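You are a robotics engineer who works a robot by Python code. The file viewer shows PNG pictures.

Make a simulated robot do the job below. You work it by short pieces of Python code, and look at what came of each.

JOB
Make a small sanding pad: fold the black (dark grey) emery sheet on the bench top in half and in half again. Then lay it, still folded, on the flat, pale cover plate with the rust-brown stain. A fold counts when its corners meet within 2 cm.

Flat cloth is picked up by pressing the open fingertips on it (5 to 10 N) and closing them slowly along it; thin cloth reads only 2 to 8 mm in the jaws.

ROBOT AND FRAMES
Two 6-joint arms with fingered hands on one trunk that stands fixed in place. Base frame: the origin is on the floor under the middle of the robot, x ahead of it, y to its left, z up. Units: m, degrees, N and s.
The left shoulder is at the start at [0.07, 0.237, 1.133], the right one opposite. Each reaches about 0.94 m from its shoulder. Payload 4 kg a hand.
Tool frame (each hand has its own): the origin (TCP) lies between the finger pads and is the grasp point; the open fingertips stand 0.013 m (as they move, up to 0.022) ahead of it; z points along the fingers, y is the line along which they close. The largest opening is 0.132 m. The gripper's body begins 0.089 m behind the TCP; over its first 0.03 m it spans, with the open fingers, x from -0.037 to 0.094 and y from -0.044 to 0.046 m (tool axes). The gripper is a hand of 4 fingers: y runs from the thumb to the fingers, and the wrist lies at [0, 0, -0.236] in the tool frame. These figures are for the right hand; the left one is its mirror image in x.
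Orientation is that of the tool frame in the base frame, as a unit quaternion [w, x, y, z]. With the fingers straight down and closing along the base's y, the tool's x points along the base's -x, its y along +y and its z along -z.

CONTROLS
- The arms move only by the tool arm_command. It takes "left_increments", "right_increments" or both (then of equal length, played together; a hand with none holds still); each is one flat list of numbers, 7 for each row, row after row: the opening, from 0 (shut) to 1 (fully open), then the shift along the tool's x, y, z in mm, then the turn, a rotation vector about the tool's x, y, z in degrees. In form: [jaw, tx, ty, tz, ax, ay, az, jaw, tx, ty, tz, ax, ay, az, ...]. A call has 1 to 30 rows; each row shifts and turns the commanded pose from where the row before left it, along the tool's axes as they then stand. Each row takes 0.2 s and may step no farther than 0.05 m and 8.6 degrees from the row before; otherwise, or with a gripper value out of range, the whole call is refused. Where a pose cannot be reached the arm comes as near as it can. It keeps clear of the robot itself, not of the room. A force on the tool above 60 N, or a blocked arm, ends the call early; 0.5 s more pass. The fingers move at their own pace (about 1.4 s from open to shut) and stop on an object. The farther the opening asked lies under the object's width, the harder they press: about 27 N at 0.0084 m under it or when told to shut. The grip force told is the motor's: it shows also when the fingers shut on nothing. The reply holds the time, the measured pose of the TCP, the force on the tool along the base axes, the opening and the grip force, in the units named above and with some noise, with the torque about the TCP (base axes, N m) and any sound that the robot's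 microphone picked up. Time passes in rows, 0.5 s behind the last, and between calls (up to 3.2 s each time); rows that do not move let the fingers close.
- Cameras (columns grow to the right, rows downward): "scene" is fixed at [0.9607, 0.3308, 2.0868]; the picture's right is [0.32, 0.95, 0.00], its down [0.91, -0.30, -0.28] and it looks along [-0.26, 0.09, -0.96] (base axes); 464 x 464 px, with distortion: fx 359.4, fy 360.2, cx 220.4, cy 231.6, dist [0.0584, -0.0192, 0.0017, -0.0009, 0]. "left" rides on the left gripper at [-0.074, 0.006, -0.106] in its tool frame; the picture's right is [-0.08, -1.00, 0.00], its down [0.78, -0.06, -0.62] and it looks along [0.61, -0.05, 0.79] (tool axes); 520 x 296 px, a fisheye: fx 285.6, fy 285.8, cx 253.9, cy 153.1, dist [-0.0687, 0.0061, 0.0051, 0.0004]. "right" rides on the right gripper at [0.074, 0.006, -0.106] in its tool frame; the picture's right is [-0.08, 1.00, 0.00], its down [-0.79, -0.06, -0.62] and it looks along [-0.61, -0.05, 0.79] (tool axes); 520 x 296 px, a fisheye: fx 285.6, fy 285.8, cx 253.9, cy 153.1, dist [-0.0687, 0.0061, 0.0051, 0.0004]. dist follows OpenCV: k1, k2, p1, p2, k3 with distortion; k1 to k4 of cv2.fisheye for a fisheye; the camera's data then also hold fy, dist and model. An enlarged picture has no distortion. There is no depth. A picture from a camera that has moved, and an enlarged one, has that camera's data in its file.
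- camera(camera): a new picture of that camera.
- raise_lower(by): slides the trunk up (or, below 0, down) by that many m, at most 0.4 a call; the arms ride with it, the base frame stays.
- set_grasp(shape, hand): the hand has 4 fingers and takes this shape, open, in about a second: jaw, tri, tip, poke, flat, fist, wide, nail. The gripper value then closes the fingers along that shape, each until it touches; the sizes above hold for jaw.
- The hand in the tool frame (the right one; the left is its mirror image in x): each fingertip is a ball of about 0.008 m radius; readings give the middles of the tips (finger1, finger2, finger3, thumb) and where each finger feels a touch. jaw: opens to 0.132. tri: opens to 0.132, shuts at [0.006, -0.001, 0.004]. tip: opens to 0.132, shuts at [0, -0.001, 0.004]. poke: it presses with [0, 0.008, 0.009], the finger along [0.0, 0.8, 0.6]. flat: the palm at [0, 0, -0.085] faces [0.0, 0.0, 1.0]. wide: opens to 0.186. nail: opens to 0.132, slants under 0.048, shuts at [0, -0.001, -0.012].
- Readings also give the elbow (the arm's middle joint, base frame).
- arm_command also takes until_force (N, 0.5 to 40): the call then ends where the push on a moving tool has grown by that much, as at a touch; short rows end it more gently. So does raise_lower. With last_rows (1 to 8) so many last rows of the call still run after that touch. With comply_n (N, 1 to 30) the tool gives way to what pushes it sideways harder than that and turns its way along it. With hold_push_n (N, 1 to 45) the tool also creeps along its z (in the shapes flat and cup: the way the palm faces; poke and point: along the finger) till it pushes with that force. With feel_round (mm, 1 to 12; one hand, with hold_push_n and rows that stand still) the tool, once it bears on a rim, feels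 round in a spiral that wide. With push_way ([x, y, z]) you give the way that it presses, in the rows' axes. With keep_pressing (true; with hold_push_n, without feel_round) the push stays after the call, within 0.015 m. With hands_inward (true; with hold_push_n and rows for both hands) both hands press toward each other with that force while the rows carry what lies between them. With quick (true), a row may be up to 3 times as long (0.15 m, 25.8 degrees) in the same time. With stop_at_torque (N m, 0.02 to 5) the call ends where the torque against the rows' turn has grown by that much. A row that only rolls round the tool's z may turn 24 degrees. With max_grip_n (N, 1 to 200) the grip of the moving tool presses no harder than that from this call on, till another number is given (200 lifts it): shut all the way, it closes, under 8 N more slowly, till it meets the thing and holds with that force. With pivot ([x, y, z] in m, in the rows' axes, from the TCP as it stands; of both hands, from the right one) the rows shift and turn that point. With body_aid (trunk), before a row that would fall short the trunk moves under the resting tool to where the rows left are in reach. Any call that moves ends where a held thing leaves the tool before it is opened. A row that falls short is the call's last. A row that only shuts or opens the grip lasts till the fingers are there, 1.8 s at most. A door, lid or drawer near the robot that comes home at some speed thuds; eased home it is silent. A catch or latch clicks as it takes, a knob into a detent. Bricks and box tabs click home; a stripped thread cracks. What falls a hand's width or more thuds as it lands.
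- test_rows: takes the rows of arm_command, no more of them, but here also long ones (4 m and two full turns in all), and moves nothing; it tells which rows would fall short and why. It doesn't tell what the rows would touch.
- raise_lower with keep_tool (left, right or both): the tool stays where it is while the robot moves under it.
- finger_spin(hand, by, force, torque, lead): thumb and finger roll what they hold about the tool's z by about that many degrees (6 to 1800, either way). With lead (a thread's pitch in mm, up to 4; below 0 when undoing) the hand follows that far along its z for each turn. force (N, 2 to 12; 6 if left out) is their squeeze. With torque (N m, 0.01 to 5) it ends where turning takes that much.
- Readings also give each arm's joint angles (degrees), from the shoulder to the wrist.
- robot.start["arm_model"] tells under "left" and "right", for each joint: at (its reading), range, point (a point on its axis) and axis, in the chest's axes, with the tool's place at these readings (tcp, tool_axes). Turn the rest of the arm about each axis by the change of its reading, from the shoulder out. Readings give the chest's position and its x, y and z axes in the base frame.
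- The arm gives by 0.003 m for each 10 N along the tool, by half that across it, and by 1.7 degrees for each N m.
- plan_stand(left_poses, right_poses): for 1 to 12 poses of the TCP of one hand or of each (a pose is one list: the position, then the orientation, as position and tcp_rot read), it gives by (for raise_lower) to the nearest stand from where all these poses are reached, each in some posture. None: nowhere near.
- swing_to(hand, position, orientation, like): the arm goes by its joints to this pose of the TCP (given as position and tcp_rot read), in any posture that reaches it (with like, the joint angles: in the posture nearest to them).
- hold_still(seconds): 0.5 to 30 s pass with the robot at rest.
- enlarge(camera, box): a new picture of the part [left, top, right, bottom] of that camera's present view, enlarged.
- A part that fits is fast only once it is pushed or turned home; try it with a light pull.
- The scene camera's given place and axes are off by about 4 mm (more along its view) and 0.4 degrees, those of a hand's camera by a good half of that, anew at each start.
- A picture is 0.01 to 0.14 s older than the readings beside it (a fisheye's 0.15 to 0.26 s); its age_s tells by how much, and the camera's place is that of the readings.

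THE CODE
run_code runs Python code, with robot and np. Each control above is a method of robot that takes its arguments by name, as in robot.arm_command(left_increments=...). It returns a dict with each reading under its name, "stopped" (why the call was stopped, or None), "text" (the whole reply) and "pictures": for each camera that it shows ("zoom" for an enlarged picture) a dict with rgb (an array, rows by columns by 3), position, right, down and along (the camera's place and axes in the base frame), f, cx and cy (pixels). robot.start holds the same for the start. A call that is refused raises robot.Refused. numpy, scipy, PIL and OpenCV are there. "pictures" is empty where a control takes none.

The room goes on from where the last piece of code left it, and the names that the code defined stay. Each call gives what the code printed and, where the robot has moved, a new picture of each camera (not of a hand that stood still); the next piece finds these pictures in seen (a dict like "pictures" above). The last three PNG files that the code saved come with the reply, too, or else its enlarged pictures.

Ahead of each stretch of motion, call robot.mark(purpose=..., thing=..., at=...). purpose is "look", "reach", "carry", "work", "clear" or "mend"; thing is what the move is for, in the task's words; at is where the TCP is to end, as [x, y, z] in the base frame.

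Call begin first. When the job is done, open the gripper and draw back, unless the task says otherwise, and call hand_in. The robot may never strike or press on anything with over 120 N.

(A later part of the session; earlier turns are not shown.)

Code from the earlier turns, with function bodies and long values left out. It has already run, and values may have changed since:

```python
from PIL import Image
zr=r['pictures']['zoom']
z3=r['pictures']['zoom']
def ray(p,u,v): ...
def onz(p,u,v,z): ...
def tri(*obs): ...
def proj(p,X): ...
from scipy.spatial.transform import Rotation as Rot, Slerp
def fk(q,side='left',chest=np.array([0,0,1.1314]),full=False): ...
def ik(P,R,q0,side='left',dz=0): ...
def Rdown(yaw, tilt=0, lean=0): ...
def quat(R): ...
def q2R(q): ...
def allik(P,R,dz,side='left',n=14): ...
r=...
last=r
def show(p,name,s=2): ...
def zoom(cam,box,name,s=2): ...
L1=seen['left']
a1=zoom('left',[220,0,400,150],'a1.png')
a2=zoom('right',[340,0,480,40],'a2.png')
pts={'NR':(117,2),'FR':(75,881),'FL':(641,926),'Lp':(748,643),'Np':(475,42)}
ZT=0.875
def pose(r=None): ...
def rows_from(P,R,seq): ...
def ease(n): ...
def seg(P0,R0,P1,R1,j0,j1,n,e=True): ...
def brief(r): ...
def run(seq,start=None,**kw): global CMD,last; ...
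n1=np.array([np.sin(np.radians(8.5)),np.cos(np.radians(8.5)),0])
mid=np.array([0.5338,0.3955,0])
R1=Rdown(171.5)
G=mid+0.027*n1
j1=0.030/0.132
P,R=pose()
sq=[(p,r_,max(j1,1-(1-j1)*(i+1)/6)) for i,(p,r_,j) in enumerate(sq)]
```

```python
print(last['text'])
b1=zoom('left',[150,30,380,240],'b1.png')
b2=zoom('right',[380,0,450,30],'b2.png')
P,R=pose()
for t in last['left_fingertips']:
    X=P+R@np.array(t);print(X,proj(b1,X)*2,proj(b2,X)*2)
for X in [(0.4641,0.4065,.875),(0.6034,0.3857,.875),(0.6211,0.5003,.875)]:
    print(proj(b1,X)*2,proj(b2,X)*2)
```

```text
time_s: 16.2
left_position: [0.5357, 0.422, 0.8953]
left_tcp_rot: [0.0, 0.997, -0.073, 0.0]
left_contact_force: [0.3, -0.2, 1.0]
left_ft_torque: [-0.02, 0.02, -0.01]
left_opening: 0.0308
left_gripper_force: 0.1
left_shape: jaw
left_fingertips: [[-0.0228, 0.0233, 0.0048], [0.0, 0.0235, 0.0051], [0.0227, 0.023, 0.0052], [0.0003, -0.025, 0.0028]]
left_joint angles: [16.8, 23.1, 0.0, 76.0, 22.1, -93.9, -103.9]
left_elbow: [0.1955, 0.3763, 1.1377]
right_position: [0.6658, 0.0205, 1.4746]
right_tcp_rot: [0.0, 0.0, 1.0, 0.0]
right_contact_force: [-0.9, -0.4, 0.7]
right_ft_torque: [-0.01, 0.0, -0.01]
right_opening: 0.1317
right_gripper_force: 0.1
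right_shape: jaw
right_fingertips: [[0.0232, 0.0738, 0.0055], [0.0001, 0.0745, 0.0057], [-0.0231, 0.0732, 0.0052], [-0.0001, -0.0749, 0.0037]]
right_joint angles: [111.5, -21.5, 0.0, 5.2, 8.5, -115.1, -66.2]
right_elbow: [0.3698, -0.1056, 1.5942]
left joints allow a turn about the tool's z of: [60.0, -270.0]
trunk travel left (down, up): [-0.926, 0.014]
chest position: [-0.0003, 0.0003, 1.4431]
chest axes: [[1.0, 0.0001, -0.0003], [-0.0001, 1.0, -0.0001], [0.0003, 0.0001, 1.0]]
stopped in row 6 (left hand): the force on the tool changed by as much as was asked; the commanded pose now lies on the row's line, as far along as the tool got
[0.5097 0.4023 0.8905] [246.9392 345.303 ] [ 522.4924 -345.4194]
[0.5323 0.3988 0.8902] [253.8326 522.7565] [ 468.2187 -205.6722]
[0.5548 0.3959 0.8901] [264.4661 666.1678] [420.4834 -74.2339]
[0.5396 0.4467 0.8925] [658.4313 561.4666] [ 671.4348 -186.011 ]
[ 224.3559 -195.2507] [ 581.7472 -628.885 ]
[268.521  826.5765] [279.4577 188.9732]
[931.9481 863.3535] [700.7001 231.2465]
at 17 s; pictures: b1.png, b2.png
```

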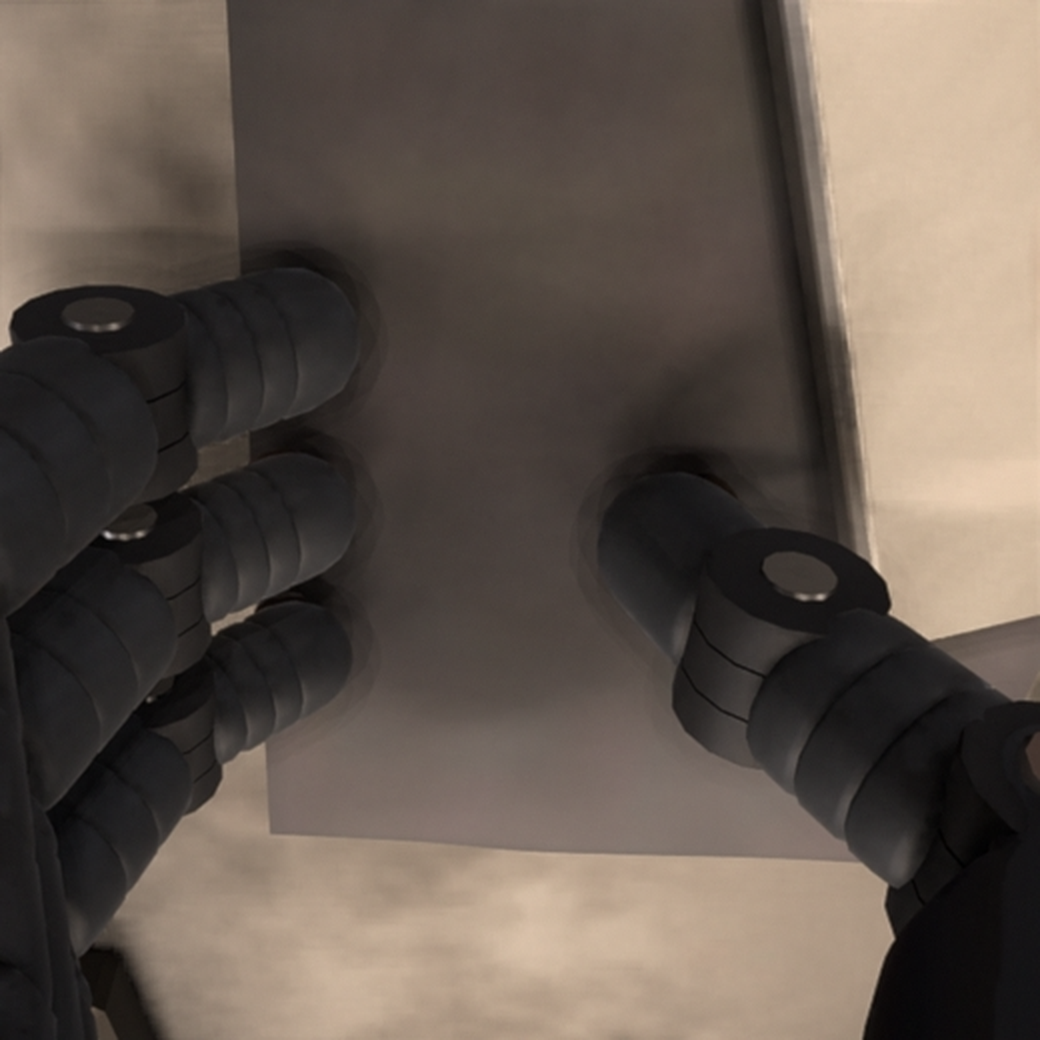

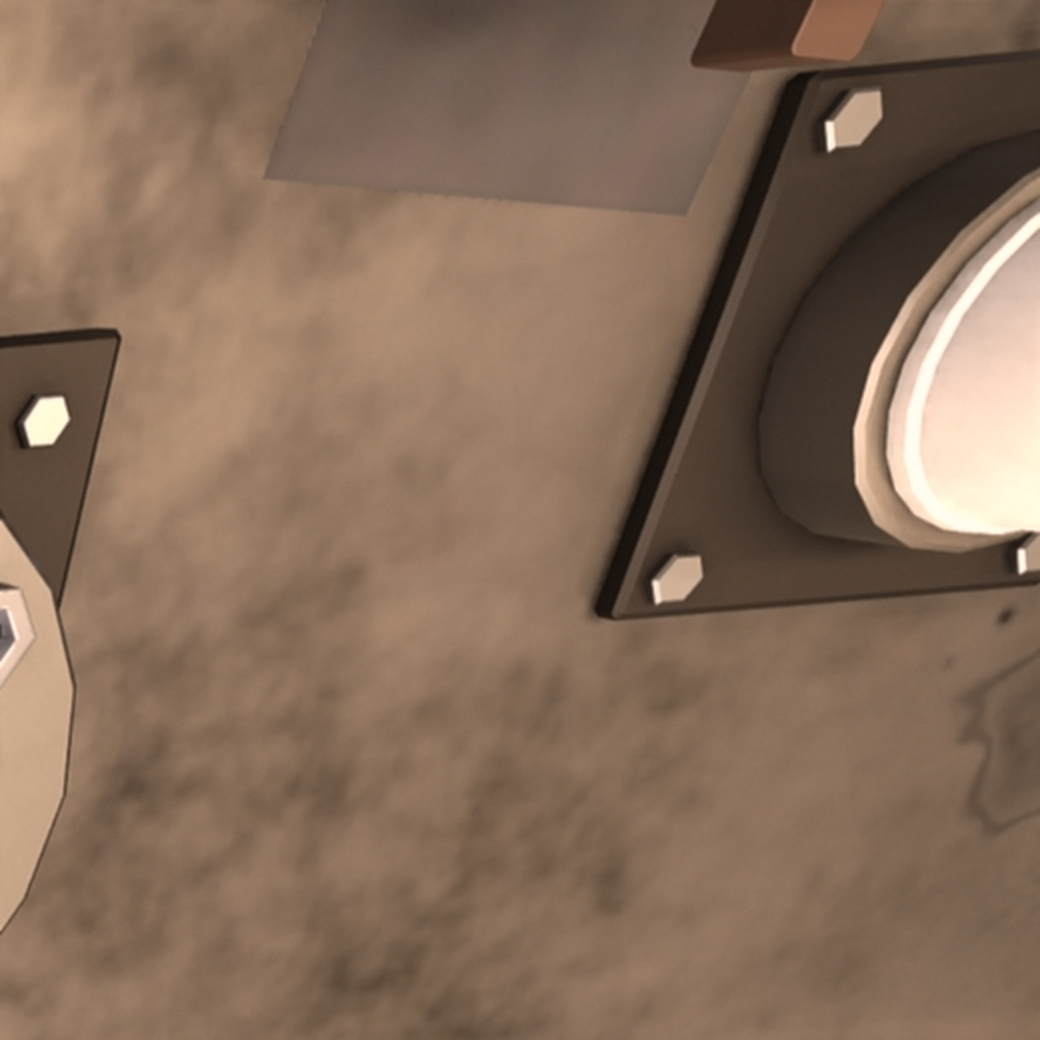

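```python
robot.mark(purpose='reach',thing='emery sheet',at=[0.538,0.435,0.890])
rows=[]
for i in range(7): rows+=[j1,0,0,0,-2/3 if i<3 else 0,0,0]
N=12
for i in range(N): rows+=[j1*(1-(i+1)/N),0,-13/N,0,0,0,0]
for i in range(3): rows+=[0,0,0,0,0,0,0]
last=robot.arm_command(left_increments=rows,hold_push_n=7);brief(last)
b1=zoom('left',[150,30,380,240],'b1.png')
```

```text
t 21.1 stop stopped in row 20 (left hand): the held thing left the tool; the commanded pose is now the measured one P [0.5403, 0.4333, 0.894] q [0.019, 0.997, -0.074, 0.002] F [-1.2, -1.4, 6.3] open 0.0 grip 0.1
  tips [[-0.0228, 0.0038, 0.0047], [0.0001, 0.0108, 0.0054], [0.0232, 0.0042, 0.0051], [-0.0003, -0.0036, 0.0036]] joints [18.0, 24.9, 0.0, 73.2, 25.8, -92.7, -105.4]
  | left joints allow a turn about the tool's z of: [60.0, -270.0]
  | stopped in row 20 (left hand): the held thing left the tool; the commanded pose is now the measured one
at 21 s; pictures: scene, left, b1.png
```

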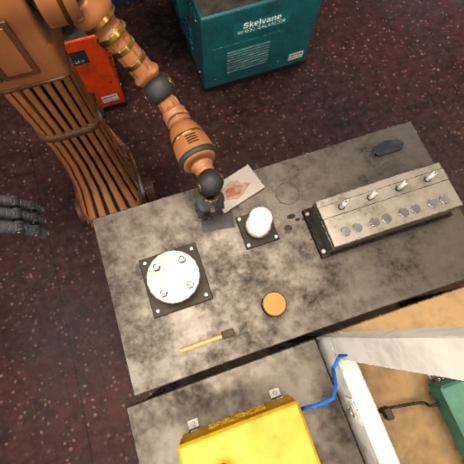

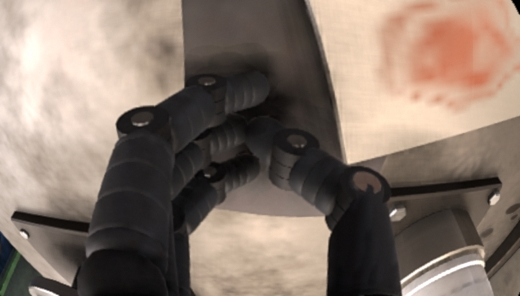

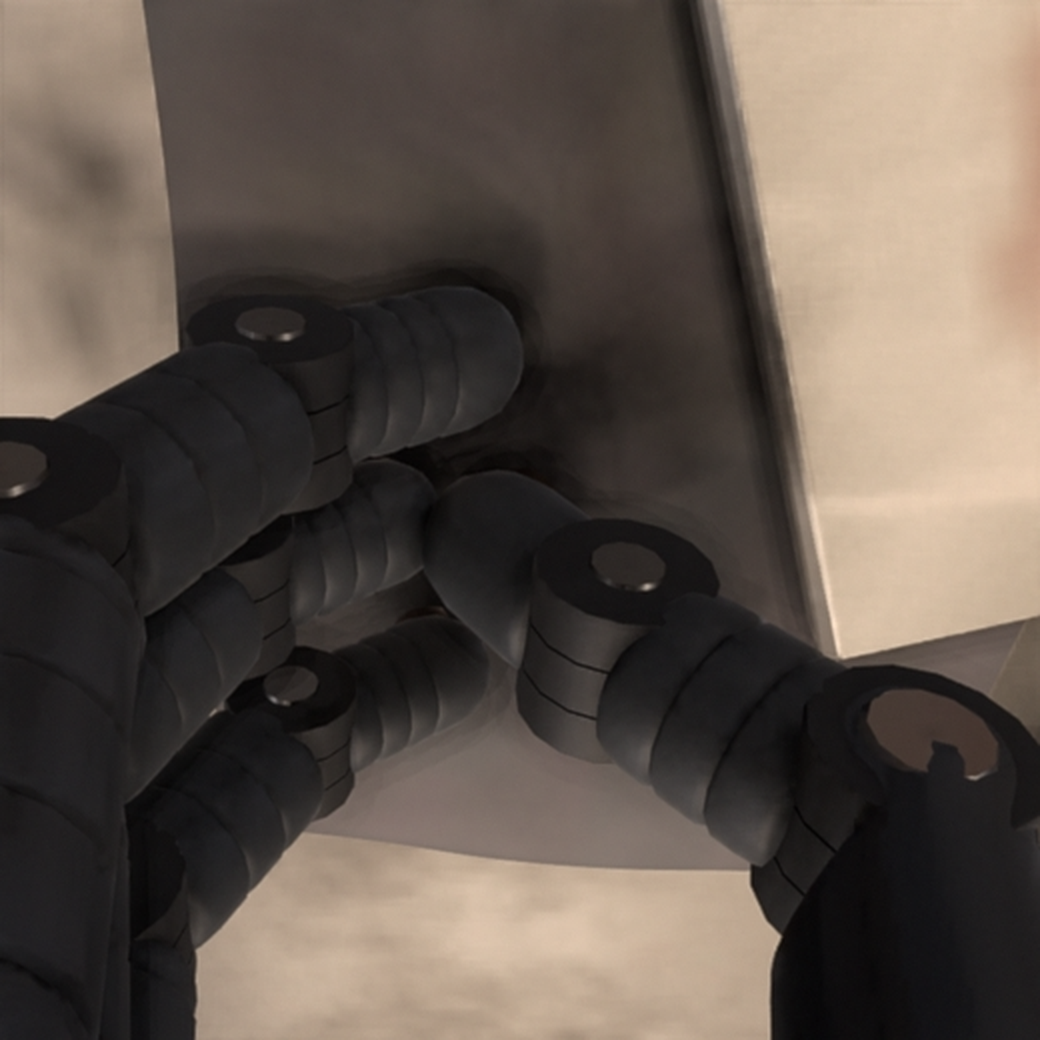

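```python
for u,v in [(145,0),(165,150),(178,300),(310,832),(400,845),(500,862),(620,868),(745,870),(1025,622)]:
    print((u,v),onz(b1,u/2,v/2,ZT))
print('plateC',onz(b1,842/2,655/2,ZT+.008))
b2=zoom('right',[375,0,445,10],'b2.png')
b3=zoom('scene',[185,160,270,245],'b3.png')
print(last['text'])
```

```text
(145, 0) [0.4829 0.4034 0.875 ]
(165, 150) [0.4975 0.402  0.875 ]
(178, 300) [0.5146 0.3995 0.875 ]
(310, 832) [0.6111 0.4003 0.875 ]
(400, 845) [0.615  0.4157 0.875 ]
(500, 862) [0.62  0.433 0.875]
(620, 868) [0.6222 0.4541 0.875 ]
(745, 870) [0.6233 0.4759 0.875 ]
(1025, 622) [0.5687 0.5105 0.875 ]
plateC [0.567  0.4828 0.883 ]
time_s: 21.1
left_position: [0.5403, 0.4333, 0.894]
left_tcp_rot: [0.019, 0.997, -0.074, 0.002]
left_contact_force: [-1.2, -1.4, 6.3]
left_ft_torque: [-0.06, 0.01, 0.03]
left_opening: 0.0
left_gripper_force: 0.1
left_shape: jaw
left_fingertips: [[-0.0228, 0.0038, 0.0047], [0.0001, 0.0108, 0.0054], [0.0232, 0.0042, 0.0051], [-0.0003, -0.0036, 0.0036]]
left_joint angles: [18.0, 24.9, 0.0, 73.2, 25.8, -92.7, -105.4]
left_elbow: [0.2001, 0.387, 1.1442]
right_position: [0.6657, 0.02, 1.4746]
right_tcp_rot: [0.0, 0.0, 1.0, 0.0]
right_contact_force: [0.3, -0.1, 0.3]
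right_ft_torque: [0.02, -0.01, -0.01]
right_opening: 0.1317
right_gripper_force: 0.0
right_shape: jaw
right_fingertips: [[0.0232, 0.0738, 0.0055], [0.0001, 0.0745, 0.0057], [-0.0231, 0.0732, 0.0052], [-0.0001, -0.0749, 0.0037]]
right_joint angles: [111.3, -21.5, 0.0, 5.6, 8.5, -115.3, -66.2]
right_elbow: [0.3708, -0.105, 1.5937]
left joints allow a turn about the tool's z of: [60.0, -270.0]
trunk travel left (down, up): [-0.926, 0.014]
chest position: [-0.0007, 0.0, 1.443]
chest axes: [[1.0, -0.0001, 0.0], [0.0001, 1.0, 0.0002], [0.0, -0.0002, 1.0]]
stopped in row 20 (left hand): the held thing left the tool; the commanded pose is now the measured one
at 22 s; pictures: b2.png, b3.png
```

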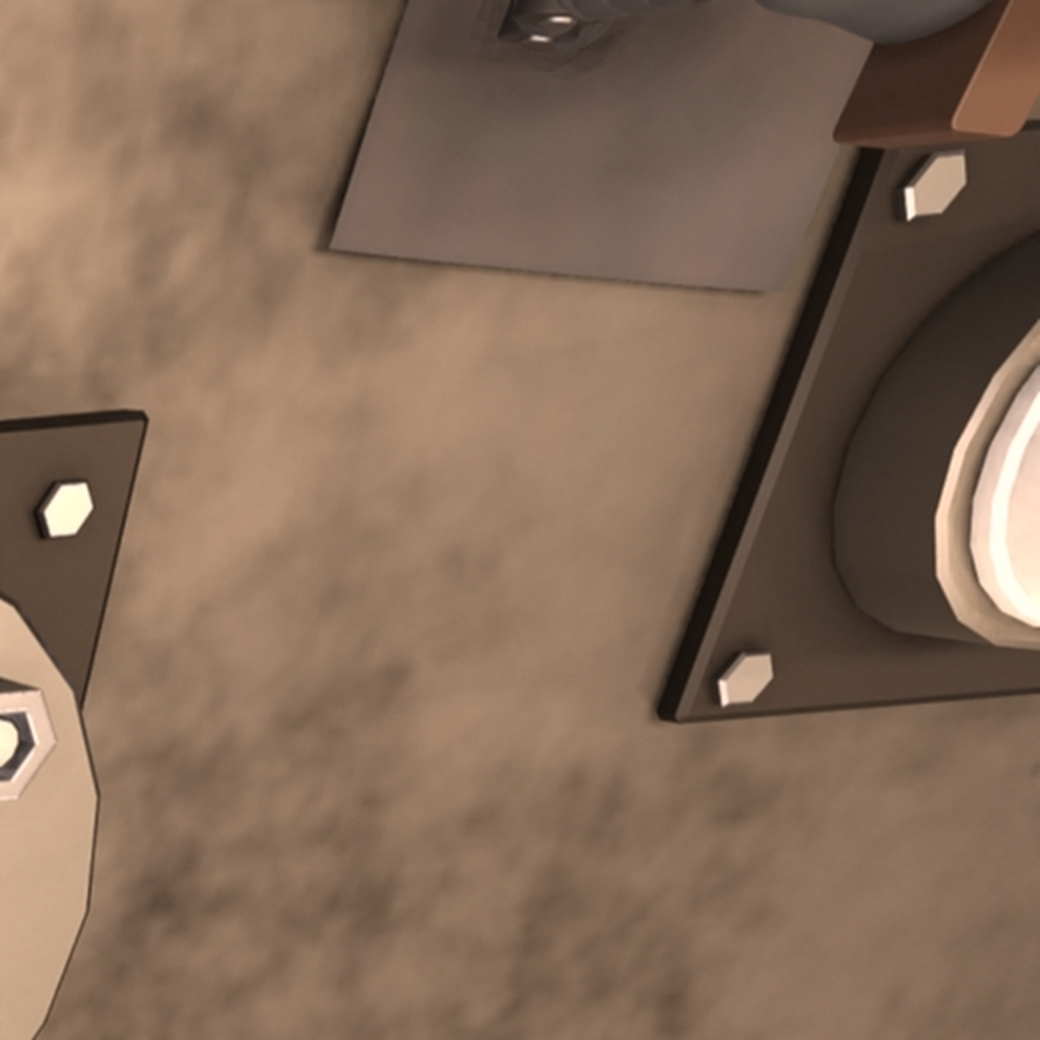

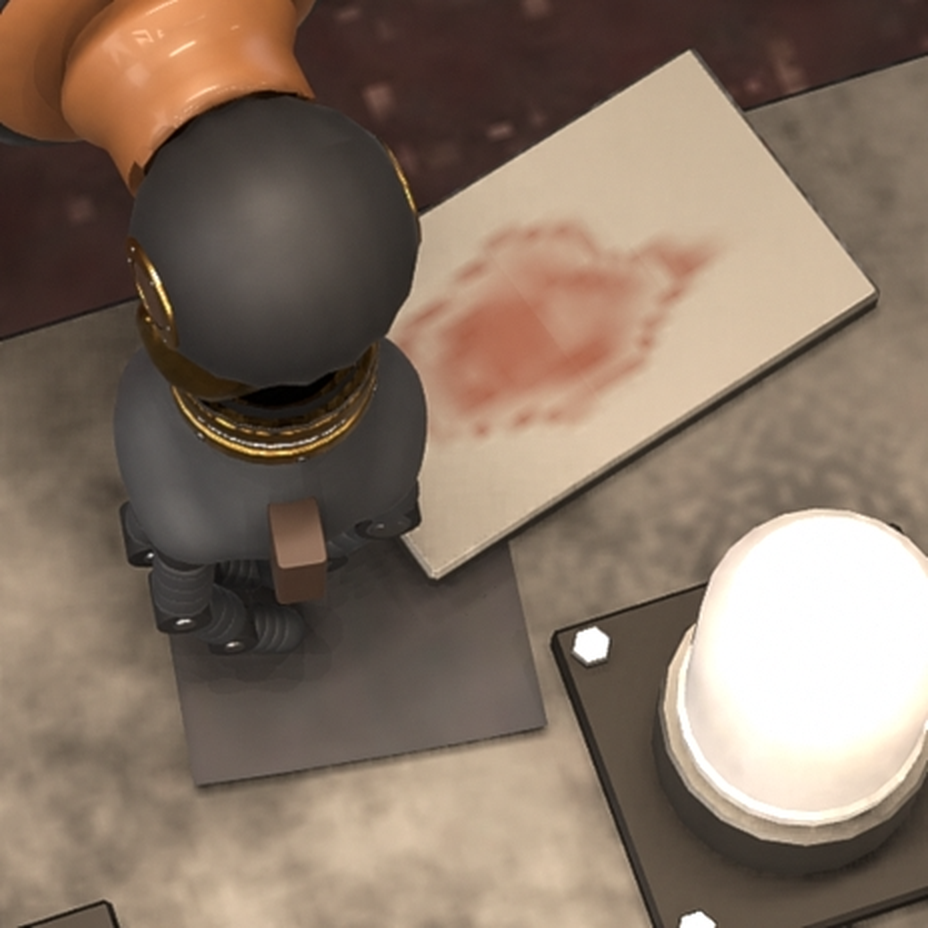

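```python
print('plate now',[onz(b3,u/2,v/2,.884) for u,v in [(691,52),(434,573),(876,291)]])
print('plate was',[onz(z3,u/2,v/2,.884) for u,v in [(682,60),(391,623),(878,324)]])
print('sheet now',[onz(b3,u/2,v/2,.875) for u,v in [(197,782),(545,725)]])
print('sheet was',[onz(z3,u/2,v/2,.875) for u,v in [(143,863),(526,796)]])
print('lampbolt',onz(b3,591/2,646/2,.89),onz(z3,585/2,704/2,.89))
print(tri((a1,587/2,678/2),(b1,842/2,655/2)))
print({a:b for a,b in b1.items() if a!='rgb'})
c1=zoom('left',[300,100,520,296],'c1.png')
c2=zoom('left',[120,0,380,60],'c2.png')
```

```text
plate now [array([0.4196, 0.6201, 0.884 ]), array([0.568 , 0.4785, 0.884 ]), array([0.5209, 0.6487, 0.884 ])]
plate was [array([0.4195, 0.6163, 0.884 ]), array([0.5654, 0.4723, 0.884 ]), array([0.5214, 0.643 , 0.884 ])]
sheet now [array([0.6081, 0.3847, 0.875 ]), array([0.6255, 0.497 , 0.875 ])]
sheet was [array([0.6101, 0.3803, 0.875 ]), array([0.6264, 0.494 , 0.875 ])]
lampbolt [0.6093 0.5175 0.89  ] [0.6093 0.5177 0.89  ]
(array([0.5547, 0.4765, 0.8969]), [0.0013, 0.0013])
{'position': array([0.4649, 0.4415, 1.0003]), 'right': array([ 0.0702,  0.9969, -0.0359]), 'down': array([ 0.784 , -0.0328,  0.6199]), 'along': array([ 0.6168, -0.0716, -0.7838]), 'f': 550.4, 'cx': 230.6, 'cy': 305.9, 'age_s': 0.2}
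at 22 s; pictures: c1.png, c2.png
```

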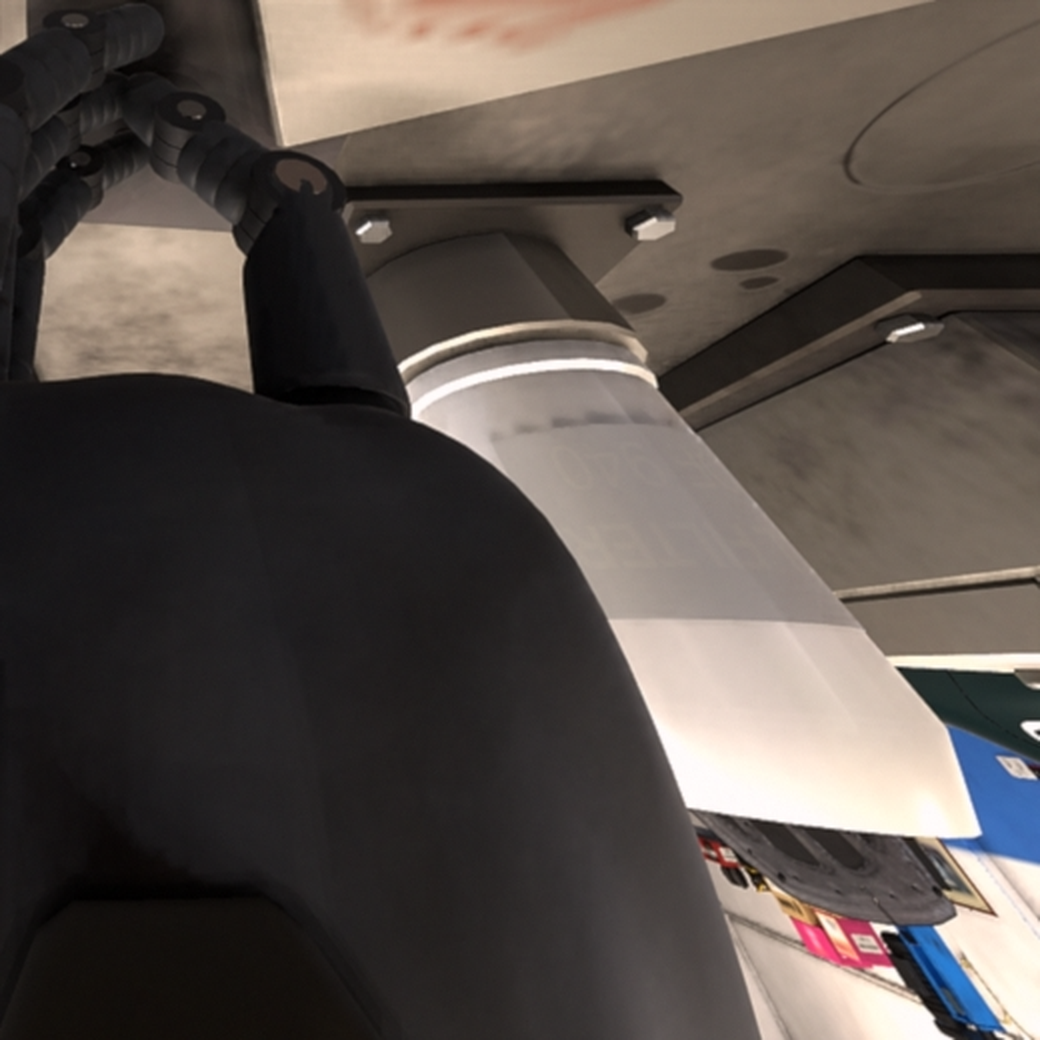

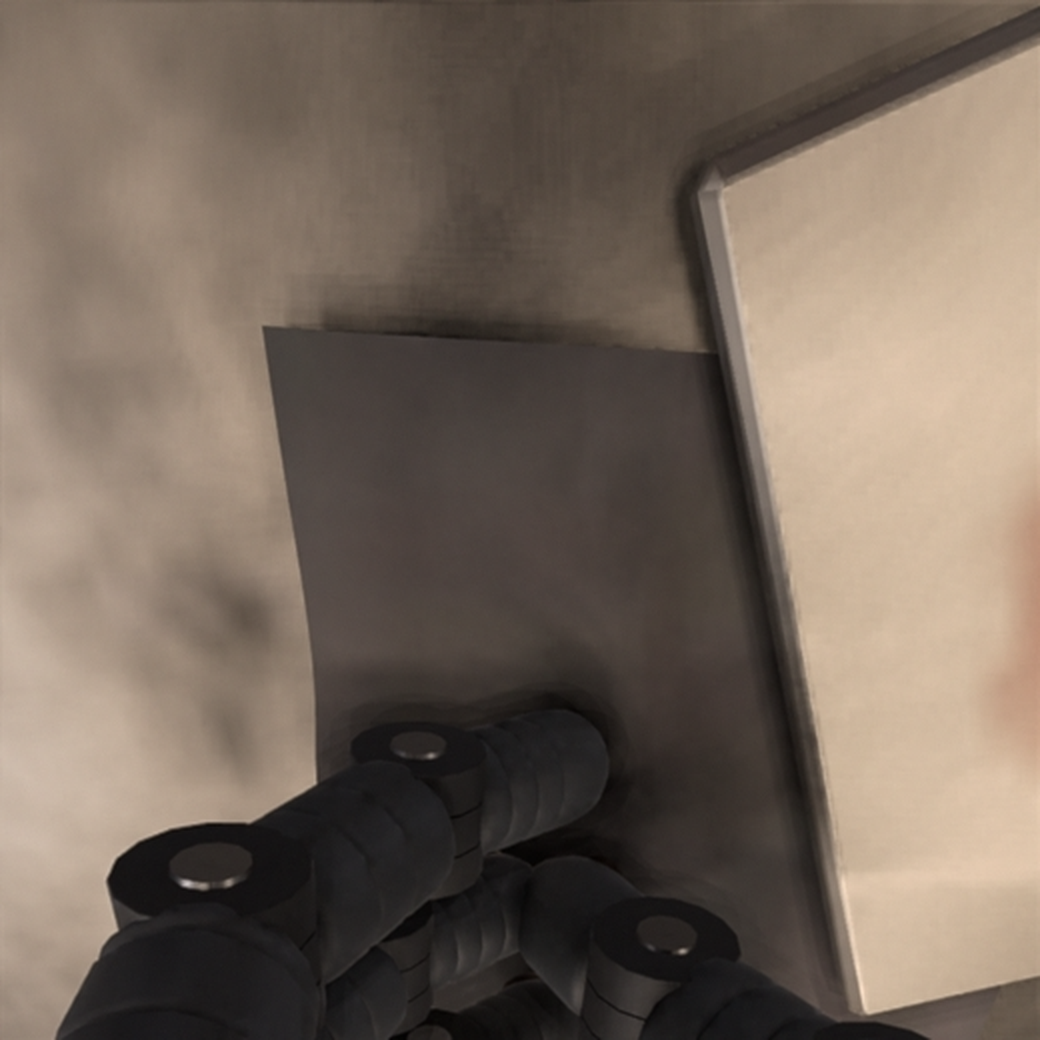

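```python
def shift_rows(R,d,n,j,e=True):
    ss=np.r_[0,ease(n) if e else np.arange(1,n+1)/n];t=R.T@np.array(d)*1000;out=[]
    for i in range(n): out+=[float(j)]+[float(x) for x in t*(ss[i+1]-ss[i])]+[0,0,0]
    return out
P,R=pose()
robot.mark(purpose='work',thing='emery sheet',at=[0.540,0.403,0.894])
last=robot.arm_command(left_increments=shift_rows(R,[0,-0.03,0],7,0),hold_push_n=9);brief(last)
b3=zoom('scene',[180,160,265,245],'b3.png')
c2=zoom('left',[120,0,380,160],'c2.png')
```

```text
t 23.5 stop None P [0.5396, 0.4058, 0.8956] q [0.018, 0.997, -0.074, 0.002] F [0.0, 4.5, 9.9] open 0.0 grip 26.9
  tips [[-0.0223, -0.013, -0.0009], [0.0002, 0.0108, 0.006], [0.0233, -0.0122, -0.0016], [0.0004, 0.0032, 0.0007]] joints [17.2, 22.1, 0.0, 76.0, 23.0, -94.2, -103.5]
  | left joints allow a turn about the tool's z of: [60.0, -270.0]
at 24 s; pictures: scene, left, b3.png, c2.png
```

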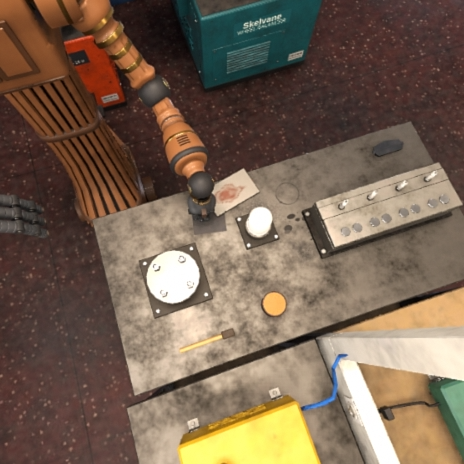

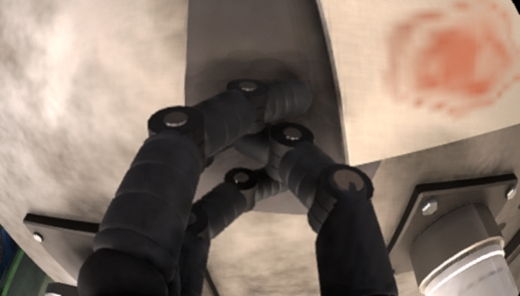

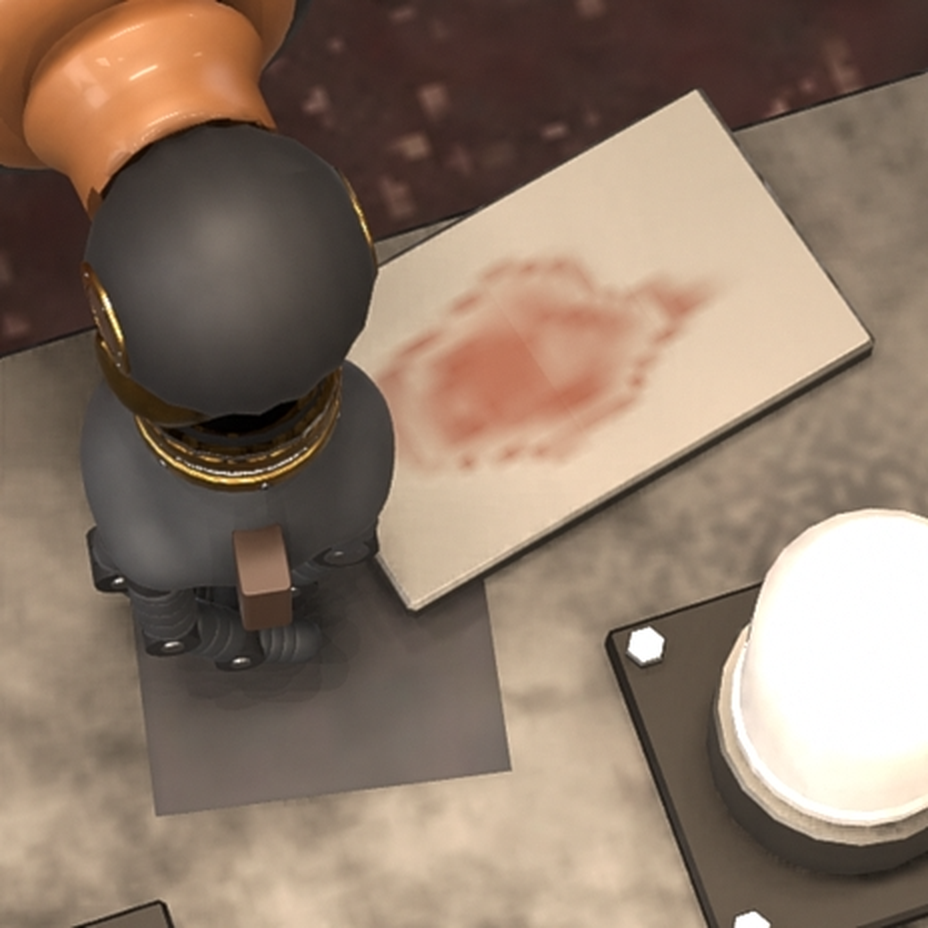

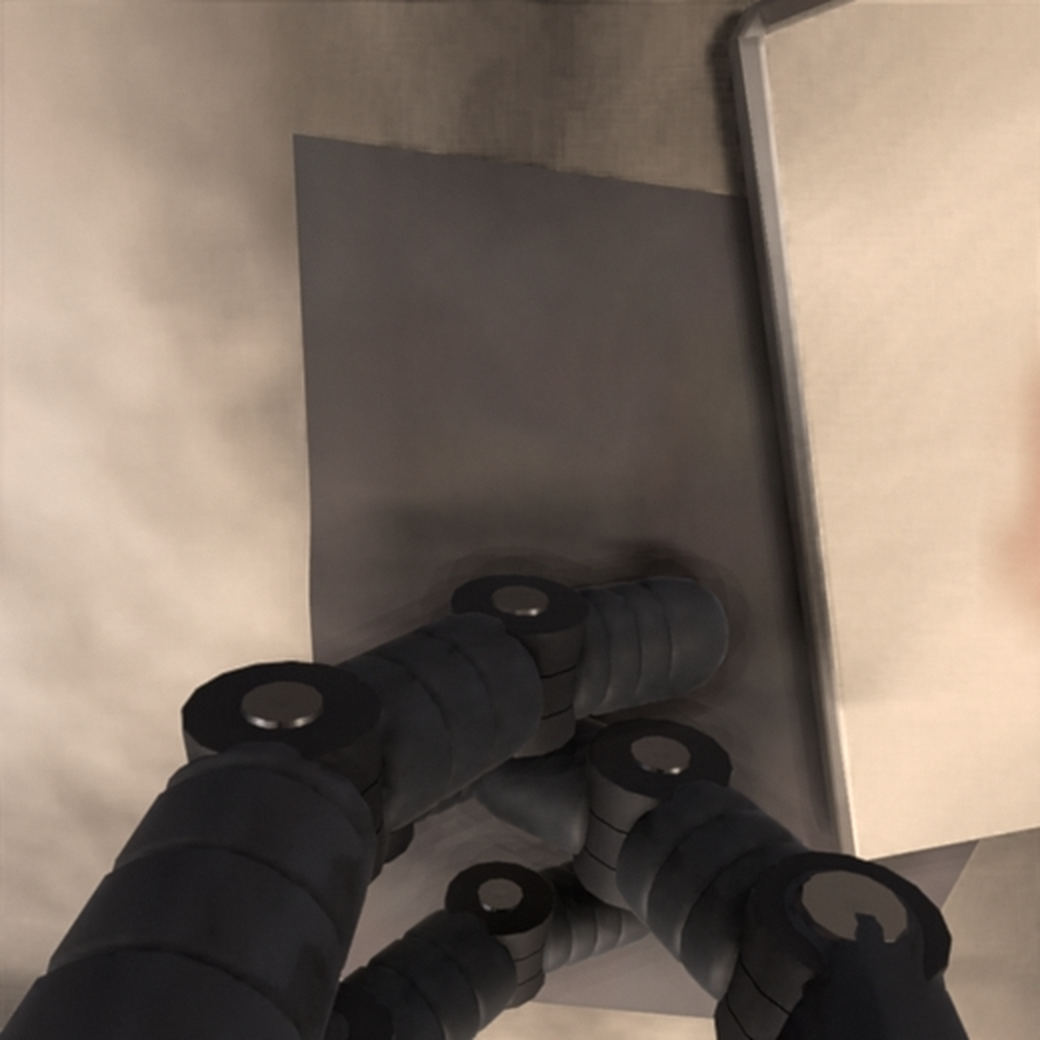

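```python
ZT=0.879
P0=[onz(z3,u/2,v/2,ZT+.009) for u,v in [(682,60),(391,623),(878,324)]]
Pn=[onz(b3,u/2,v/2,ZT+.009) for u,v in [(697,91),(413,606),(871,341)]]
print('plate was',P0,'\nplate now',Pn,'\ncentre',(P0[0]+P0[1])/2,(Pn[0]+Pn[1])/2)
print('sheet now',[onz(b3,u/2,v/2,ZT) for u,v in [(157,814),(511,769),(484,579)]])
print('sheet was',[onz(z3,u/2,v/2,ZT) for u,v in [(143,863),(526,796)]])
print('hand cam: NR',onz(c2,294/2,134/2,ZT),'Np',onz(c2,748/2,197/2,ZT),'B',onz(c2,765/2,38/2,ZT+.011),'C',onz(c2,857/2,857/2,ZT+.011),'Lp',onz(c2,978/2,842/2,ZT))
```

```text
plate was [array([0.4213, 0.6154, 0.888 ]), array([0.5667, 0.4718, 0.888 ]), array([0.5228, 0.642 , 0.888 ])] 
plate now [array([0.4298, 0.5989, 0.888 ]), array([0.5722, 0.4514, 0.888 ]), array([0.5328, 0.623 , 0.888 ])] 
centre [0.494  0.5436 0.888 ] [0.501  0.5252 0.888 ]
sheet now [array([0.6098, 0.3527, 0.879 ]), array([0.6315, 0.4647, 0.879 ]), array([0.5678, 0.4771, 0.879 ])]
sheet was [array([0.6113, 0.3801, 0.879 ]), array([0.6275, 0.4934, 0.879 ])]
hand cam: NR [0.4657 0.3842 0.879 ] Np [0.4748 0.4338 0.879 ] B [0.4617 0.4328 0.89  ] C [0.5635 0.4559 0.89  ] Lp [0.5706 0.4801 0.879 ]
at 24 s; pictures: none, as the robot has not moved
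```

```python
robot.mark(purpose='reach',thing='emery sheet',at=[0.505,0.4075,0.896])
P,R=pose();R2=Rdown(180,1.9);j2=0.012/0.132
A=P+[-0.002,0,0.010];B=np.array([0.503,0.407,0.906]);C=np.array([0.505,0.4075,0.897])
sq=seg(P,R,A,R,0,j2,2,False)+seg(A,R,B,R2,j2,j2,4)+seg(B,R2,C,R2,j2,j2,2)
run(sq)
c2=zoom('left',[120,0,380,160],'c2.png')
```

```text
t 26.1 stop None P [0.504, 0.4038, 0.8957] q [-0.014, 1.0, 0.002, 0.0] F [-1.0, -0.8, 3.6] open 0.0122 grip 0.0
  tips [[-0.0234, 0.0135, 0.005], [-0.0001, 0.0132, 0.005], [0.0232, 0.0128, 0.0047], [-0.0003, -0.0169, 0.0043]] joints [10.6, 22.6, 0.0, 84.9, 20.6, -95.9, -92.0]
  | left joints allow a turn about the tool's z of: [80.0, -260.0]
at 26 s; pictures: scene, left, c2.png
```

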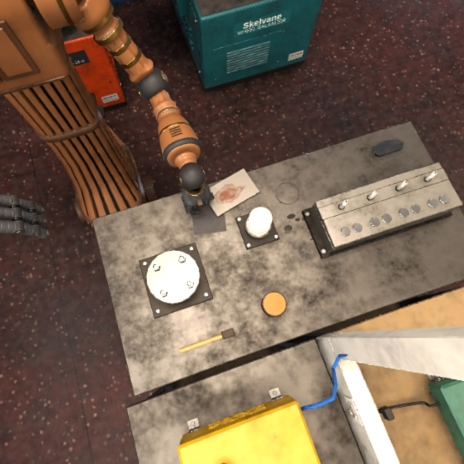

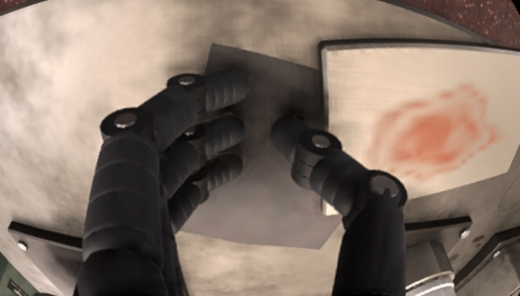

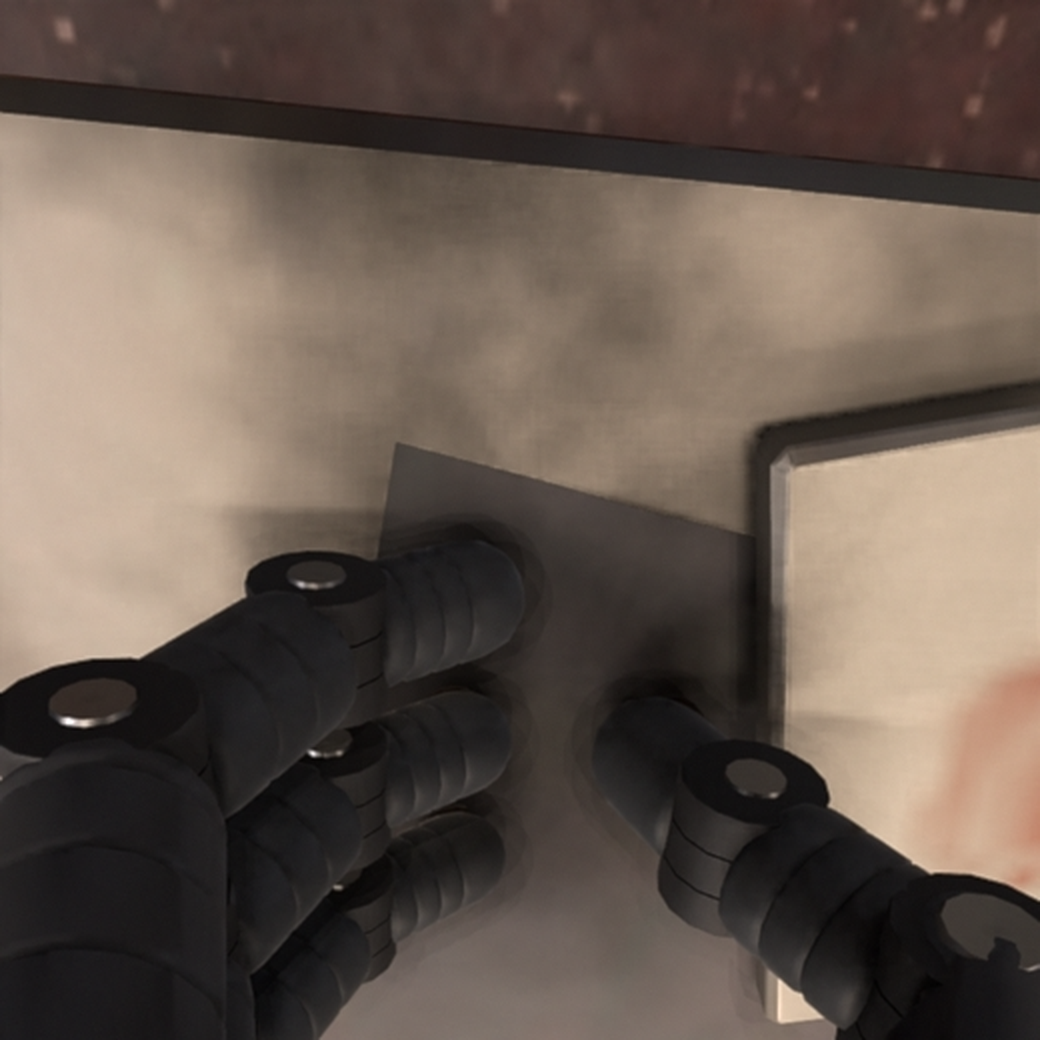

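```python
robot.mark(purpose='work',thing='emery sheet',at=[0.504,0.379,0.895])
P,R=pose()
rows=[]
for i in range(3): rows+=[j2,0,0,0,0,0,0]
N=8;ja=0.068/0.132
t=R.T@np.array([0,-0.0115,0])*1000/N
for i in range(N): rows+=[j2+(ja-j2)*(i+1)/N,*map(float,t),0,0,0]
last=robot.arm_command(left_increments=rows,hold_push_n=11);brief(last)
c2=zoom('left',[100,0,440,200],'c2.png')
b3=zoom('scene',[170,160,270,260],'b3.png')
```

```text
t 28.8 stop None P [0.504, 0.393, 0.8935] q [-0.007, 1.0, 0.001, 0.001] F [0.2, -1.6, 11.8] open 0.0847 grip 0.0
  tips [[-0.0231, 0.0508, 0.0053], [-0.0002, 0.0514, 0.0045], [0.0229, 0.0515, 0.0059], [0.0001, -0.0534, 0.0016]] joints [10.7, 21.6, 0.0, 85.3, 20.6, -96.1, -91.7]
  | left joints allow a turn about the tool's z of: [80.0, -260.0]
at 29 s; pictures: scene, left, c2.png, b3.png
```

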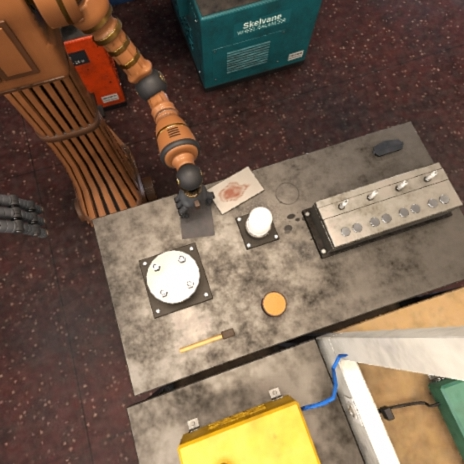

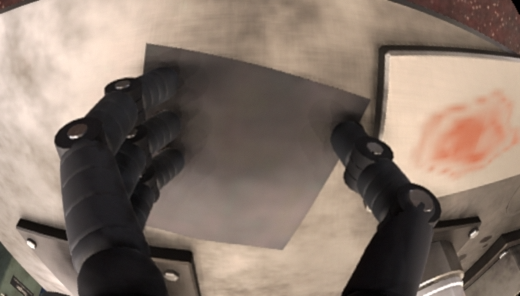

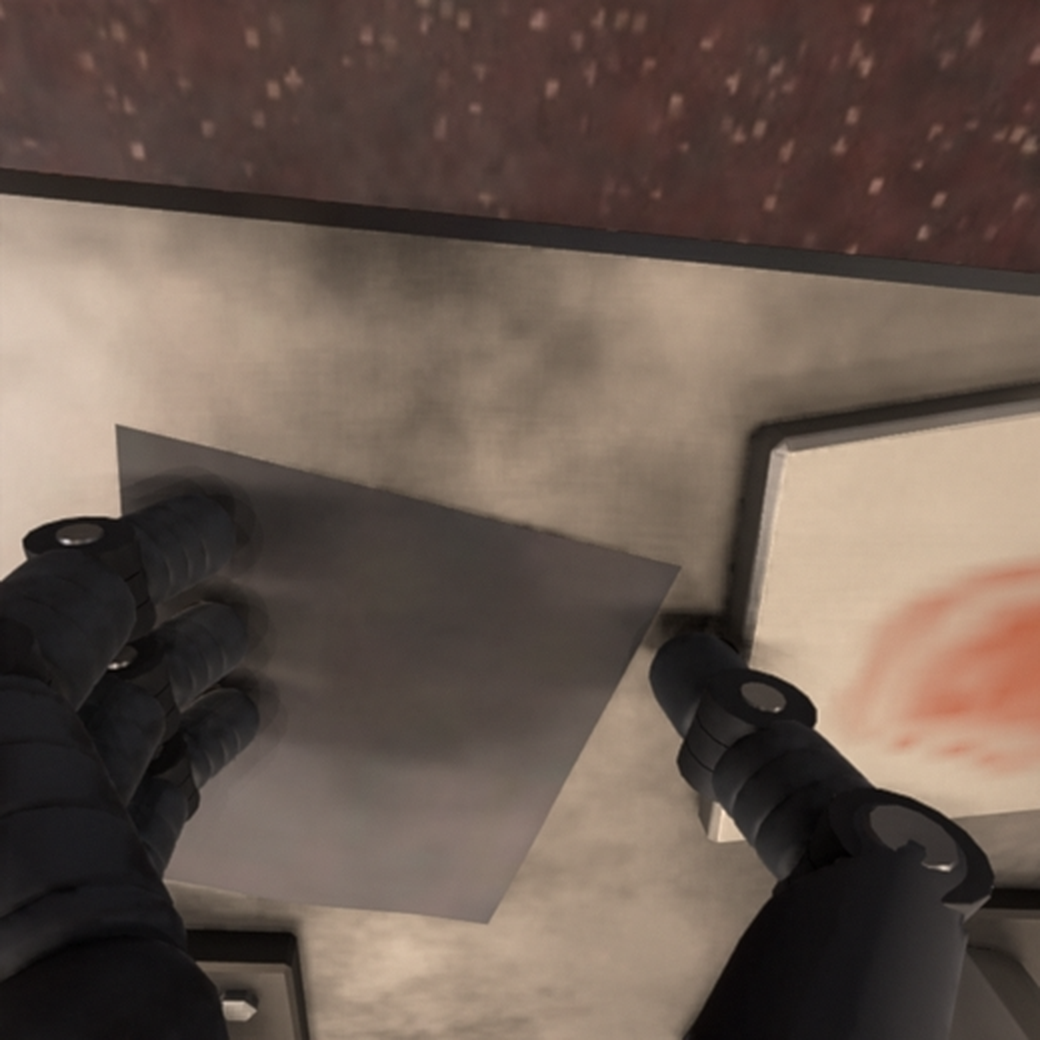

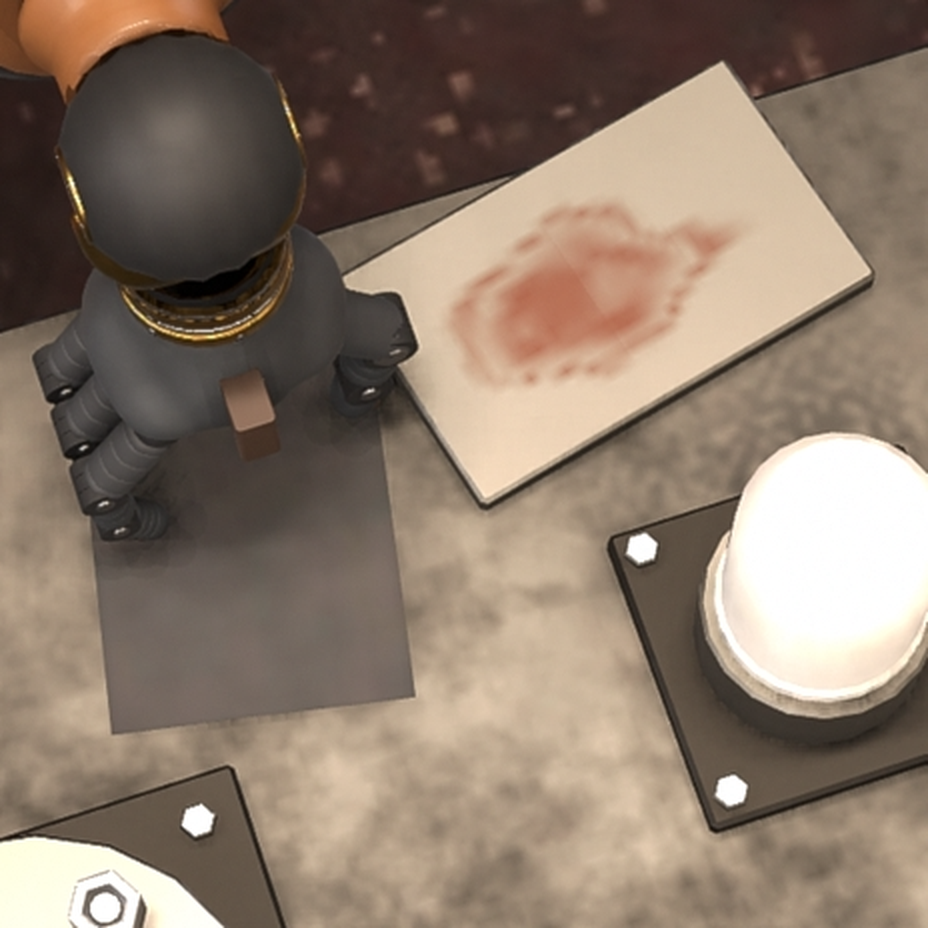

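```python
Pn=[onz(b3,u/2,v/2,ZT+.009) for u,v in [(722,63),(484,501),(872,272)]]
print('plate was',P0,'\nplate now',Pn,'\ncentre',(P0[0]+P0[1])/2,(Pn[0]+Pn[1])/2)
print('sheet scene',[onz(b3,u/2,v/2,ZT) for u,v in [(112,733),(415,695)]])
for Z in (0.875,0.879):
    S=[onz(c2,u/2,v/2,Z) for u,v in [(116,424),(681,567),(488,923),(165,880)]];print(S,np.linalg.norm(S[0]-S[1]),np.linalg.norm(S[1]-S[2]))
print('B',onz(c2,785/2,453/2,ZT+.009),'edge',onz(c2,0,194/2,ZT),onz(c2,519,293/2,ZT))
print(last['text'])
```

```text
plate was [array([0.4213, 0.6154, 0.888 ]), array([0.5667, 0.4718, 0.888 ]), array([0.5228, 0.642 , 0.888 ])] 
plate now [array([0.4285, 0.6147, 0.888 ]), array([0.5716, 0.4676, 0.888 ]), array([0.5305, 0.6397, 0.888 ])] 
centre [0.494  0.5436 0.888 ] [0.5001 0.5411 0.888 ]
sheet scene [array([0.6115, 0.3074, 0.879 ]), array([0.6334, 0.4196, 0.879 ])]
[array([0.4676, 0.329 , 0.875 ]), array([0.4886, 0.4444, 0.875 ]), array([0.6293, 0.4185, 0.875 ]), array([0.6103, 0.31  , 0.875 ])] 0.11730259668856788 0.14299264470111128
[array([0.4664, 0.3309, 0.879 ]), array([0.4868, 0.4426, 0.879 ]), array([0.6229, 0.4175, 0.879 ]), array([0.6046, 0.3125, 0.879 ])] 0.11354590824377792 0.13841321652813723
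B [0.4599 0.4499 0.888 ] edge [0.4345 0.3218 0.879 ] [0.4342 0.4862 0.879 ]
time_s: 28.8
left_position: [0.504, 0.393, 0.8935]
left_tcp_rot: [-0.007, 1.0, 0.001, 0.001]
left_contact_force: [0.2, -1.6, 11.8]
left_ft_torque: [-0.64, 0.13, 0.03]
left_opening: 0.0847
left_gripper_force: 0.0
left_shape: jaw
left_fingertips: [[-0.0231, 0.0508, 0.0053], [-0.0002, 0.0514, 0.0045], [0.0229, 0.0515, 0.0059], [0.0001, -0.0534, 0.0016]]
left_joint angles: [10.7, 21.6, 0.0, 85.3, 20.6, -96.1, -91.7]
left_elbow: [0.1646, 0.3703, 1.1233]
right_position: [0.6652, 0.019, 1.4753]
right_tcp_rot: [0.0, 0.0, 1.0, 0.0]
right_contact_force: [-0.3, 0.0, -0.8]
right_ft_torque: [-0.01, -0.01, -0.03]
right_opening: 0.1317
right_gripper_force: 0.0
right_shape: jaw
right_fingertips: [[0.0232, 0.0738, 0.0055], [0.0001, 0.0745, 0.0057], [-0.0231, 0.0732, 0.0052], [-0.0001, -0.0749, 0.0037]]
right_joint angles: [111.4, -21.5, 0.0, 5.4, 8.5, -115.2, -66.2]
right_elbow: [0.3709, -0.1047, 1.5921]
left joints allow a turn about the tool's z of: [80.0, -260.0]
trunk travel left (down, up): [-0.926, 0.014]
chest position: [-0.0015, -0.0005, 1.4425]
chest axes: [[1.0, -0.0001, 0.0007], [0.0001, 1.0, 0.0006], [-0.0007, -0.0006, 1.0]]
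at 29 s; pictures: none, as the robot has not moved
```

```python
Cs=np.array([0.5465,0.3755,0]);R3=Rdown(169.6,-0.9);j3=0.054/0.132
robot.mark(purpose='reach',thing='emery sheet',at=[0.5465,0.3755,0.895])
Pc=np.array([0.504,0.3925,0.890]);Rc=Rdown(180,1.7);jn=0.083/0.132
A=Pc+[0.002,-0.003,0.016];B=Cs+[-0.001,0,0.907];C=Cs+[0,0,0.899]
sq=seg(Pc,Rc,A,Rc,ja,ja,2,False)+seg(A,Rc,B,R3,ja,j3,5)+seg(B,R3,C,R3,j3,j3,2)
run(sq,start=(Pc,Rc))
c2=zoom('left',[100,0,440,200],'c2.png')
```

```text
t 31.6 stop None P [0.5478, 0.3759, 0.8986] q [0.004, 0.996, -0.089, -0.002] F [-0.1, -0.6, 0.7] open 0.0537 grip 0.0
  tips [[-0.0238, 0.0353, 0.0048], [0.0005, 0.0351, 0.0052], [0.023, 0.0341, 0.005], [-0.0003, -0.0355, 0.0029]] joints [18.3, 17.8, 0.0, 76.9, 17.3, -96.1, -104.1]
  | left joints allow a turn about the tool's z of: [60.0, -270.0]
at 32 s; pictures: scene, left, c2.png
```

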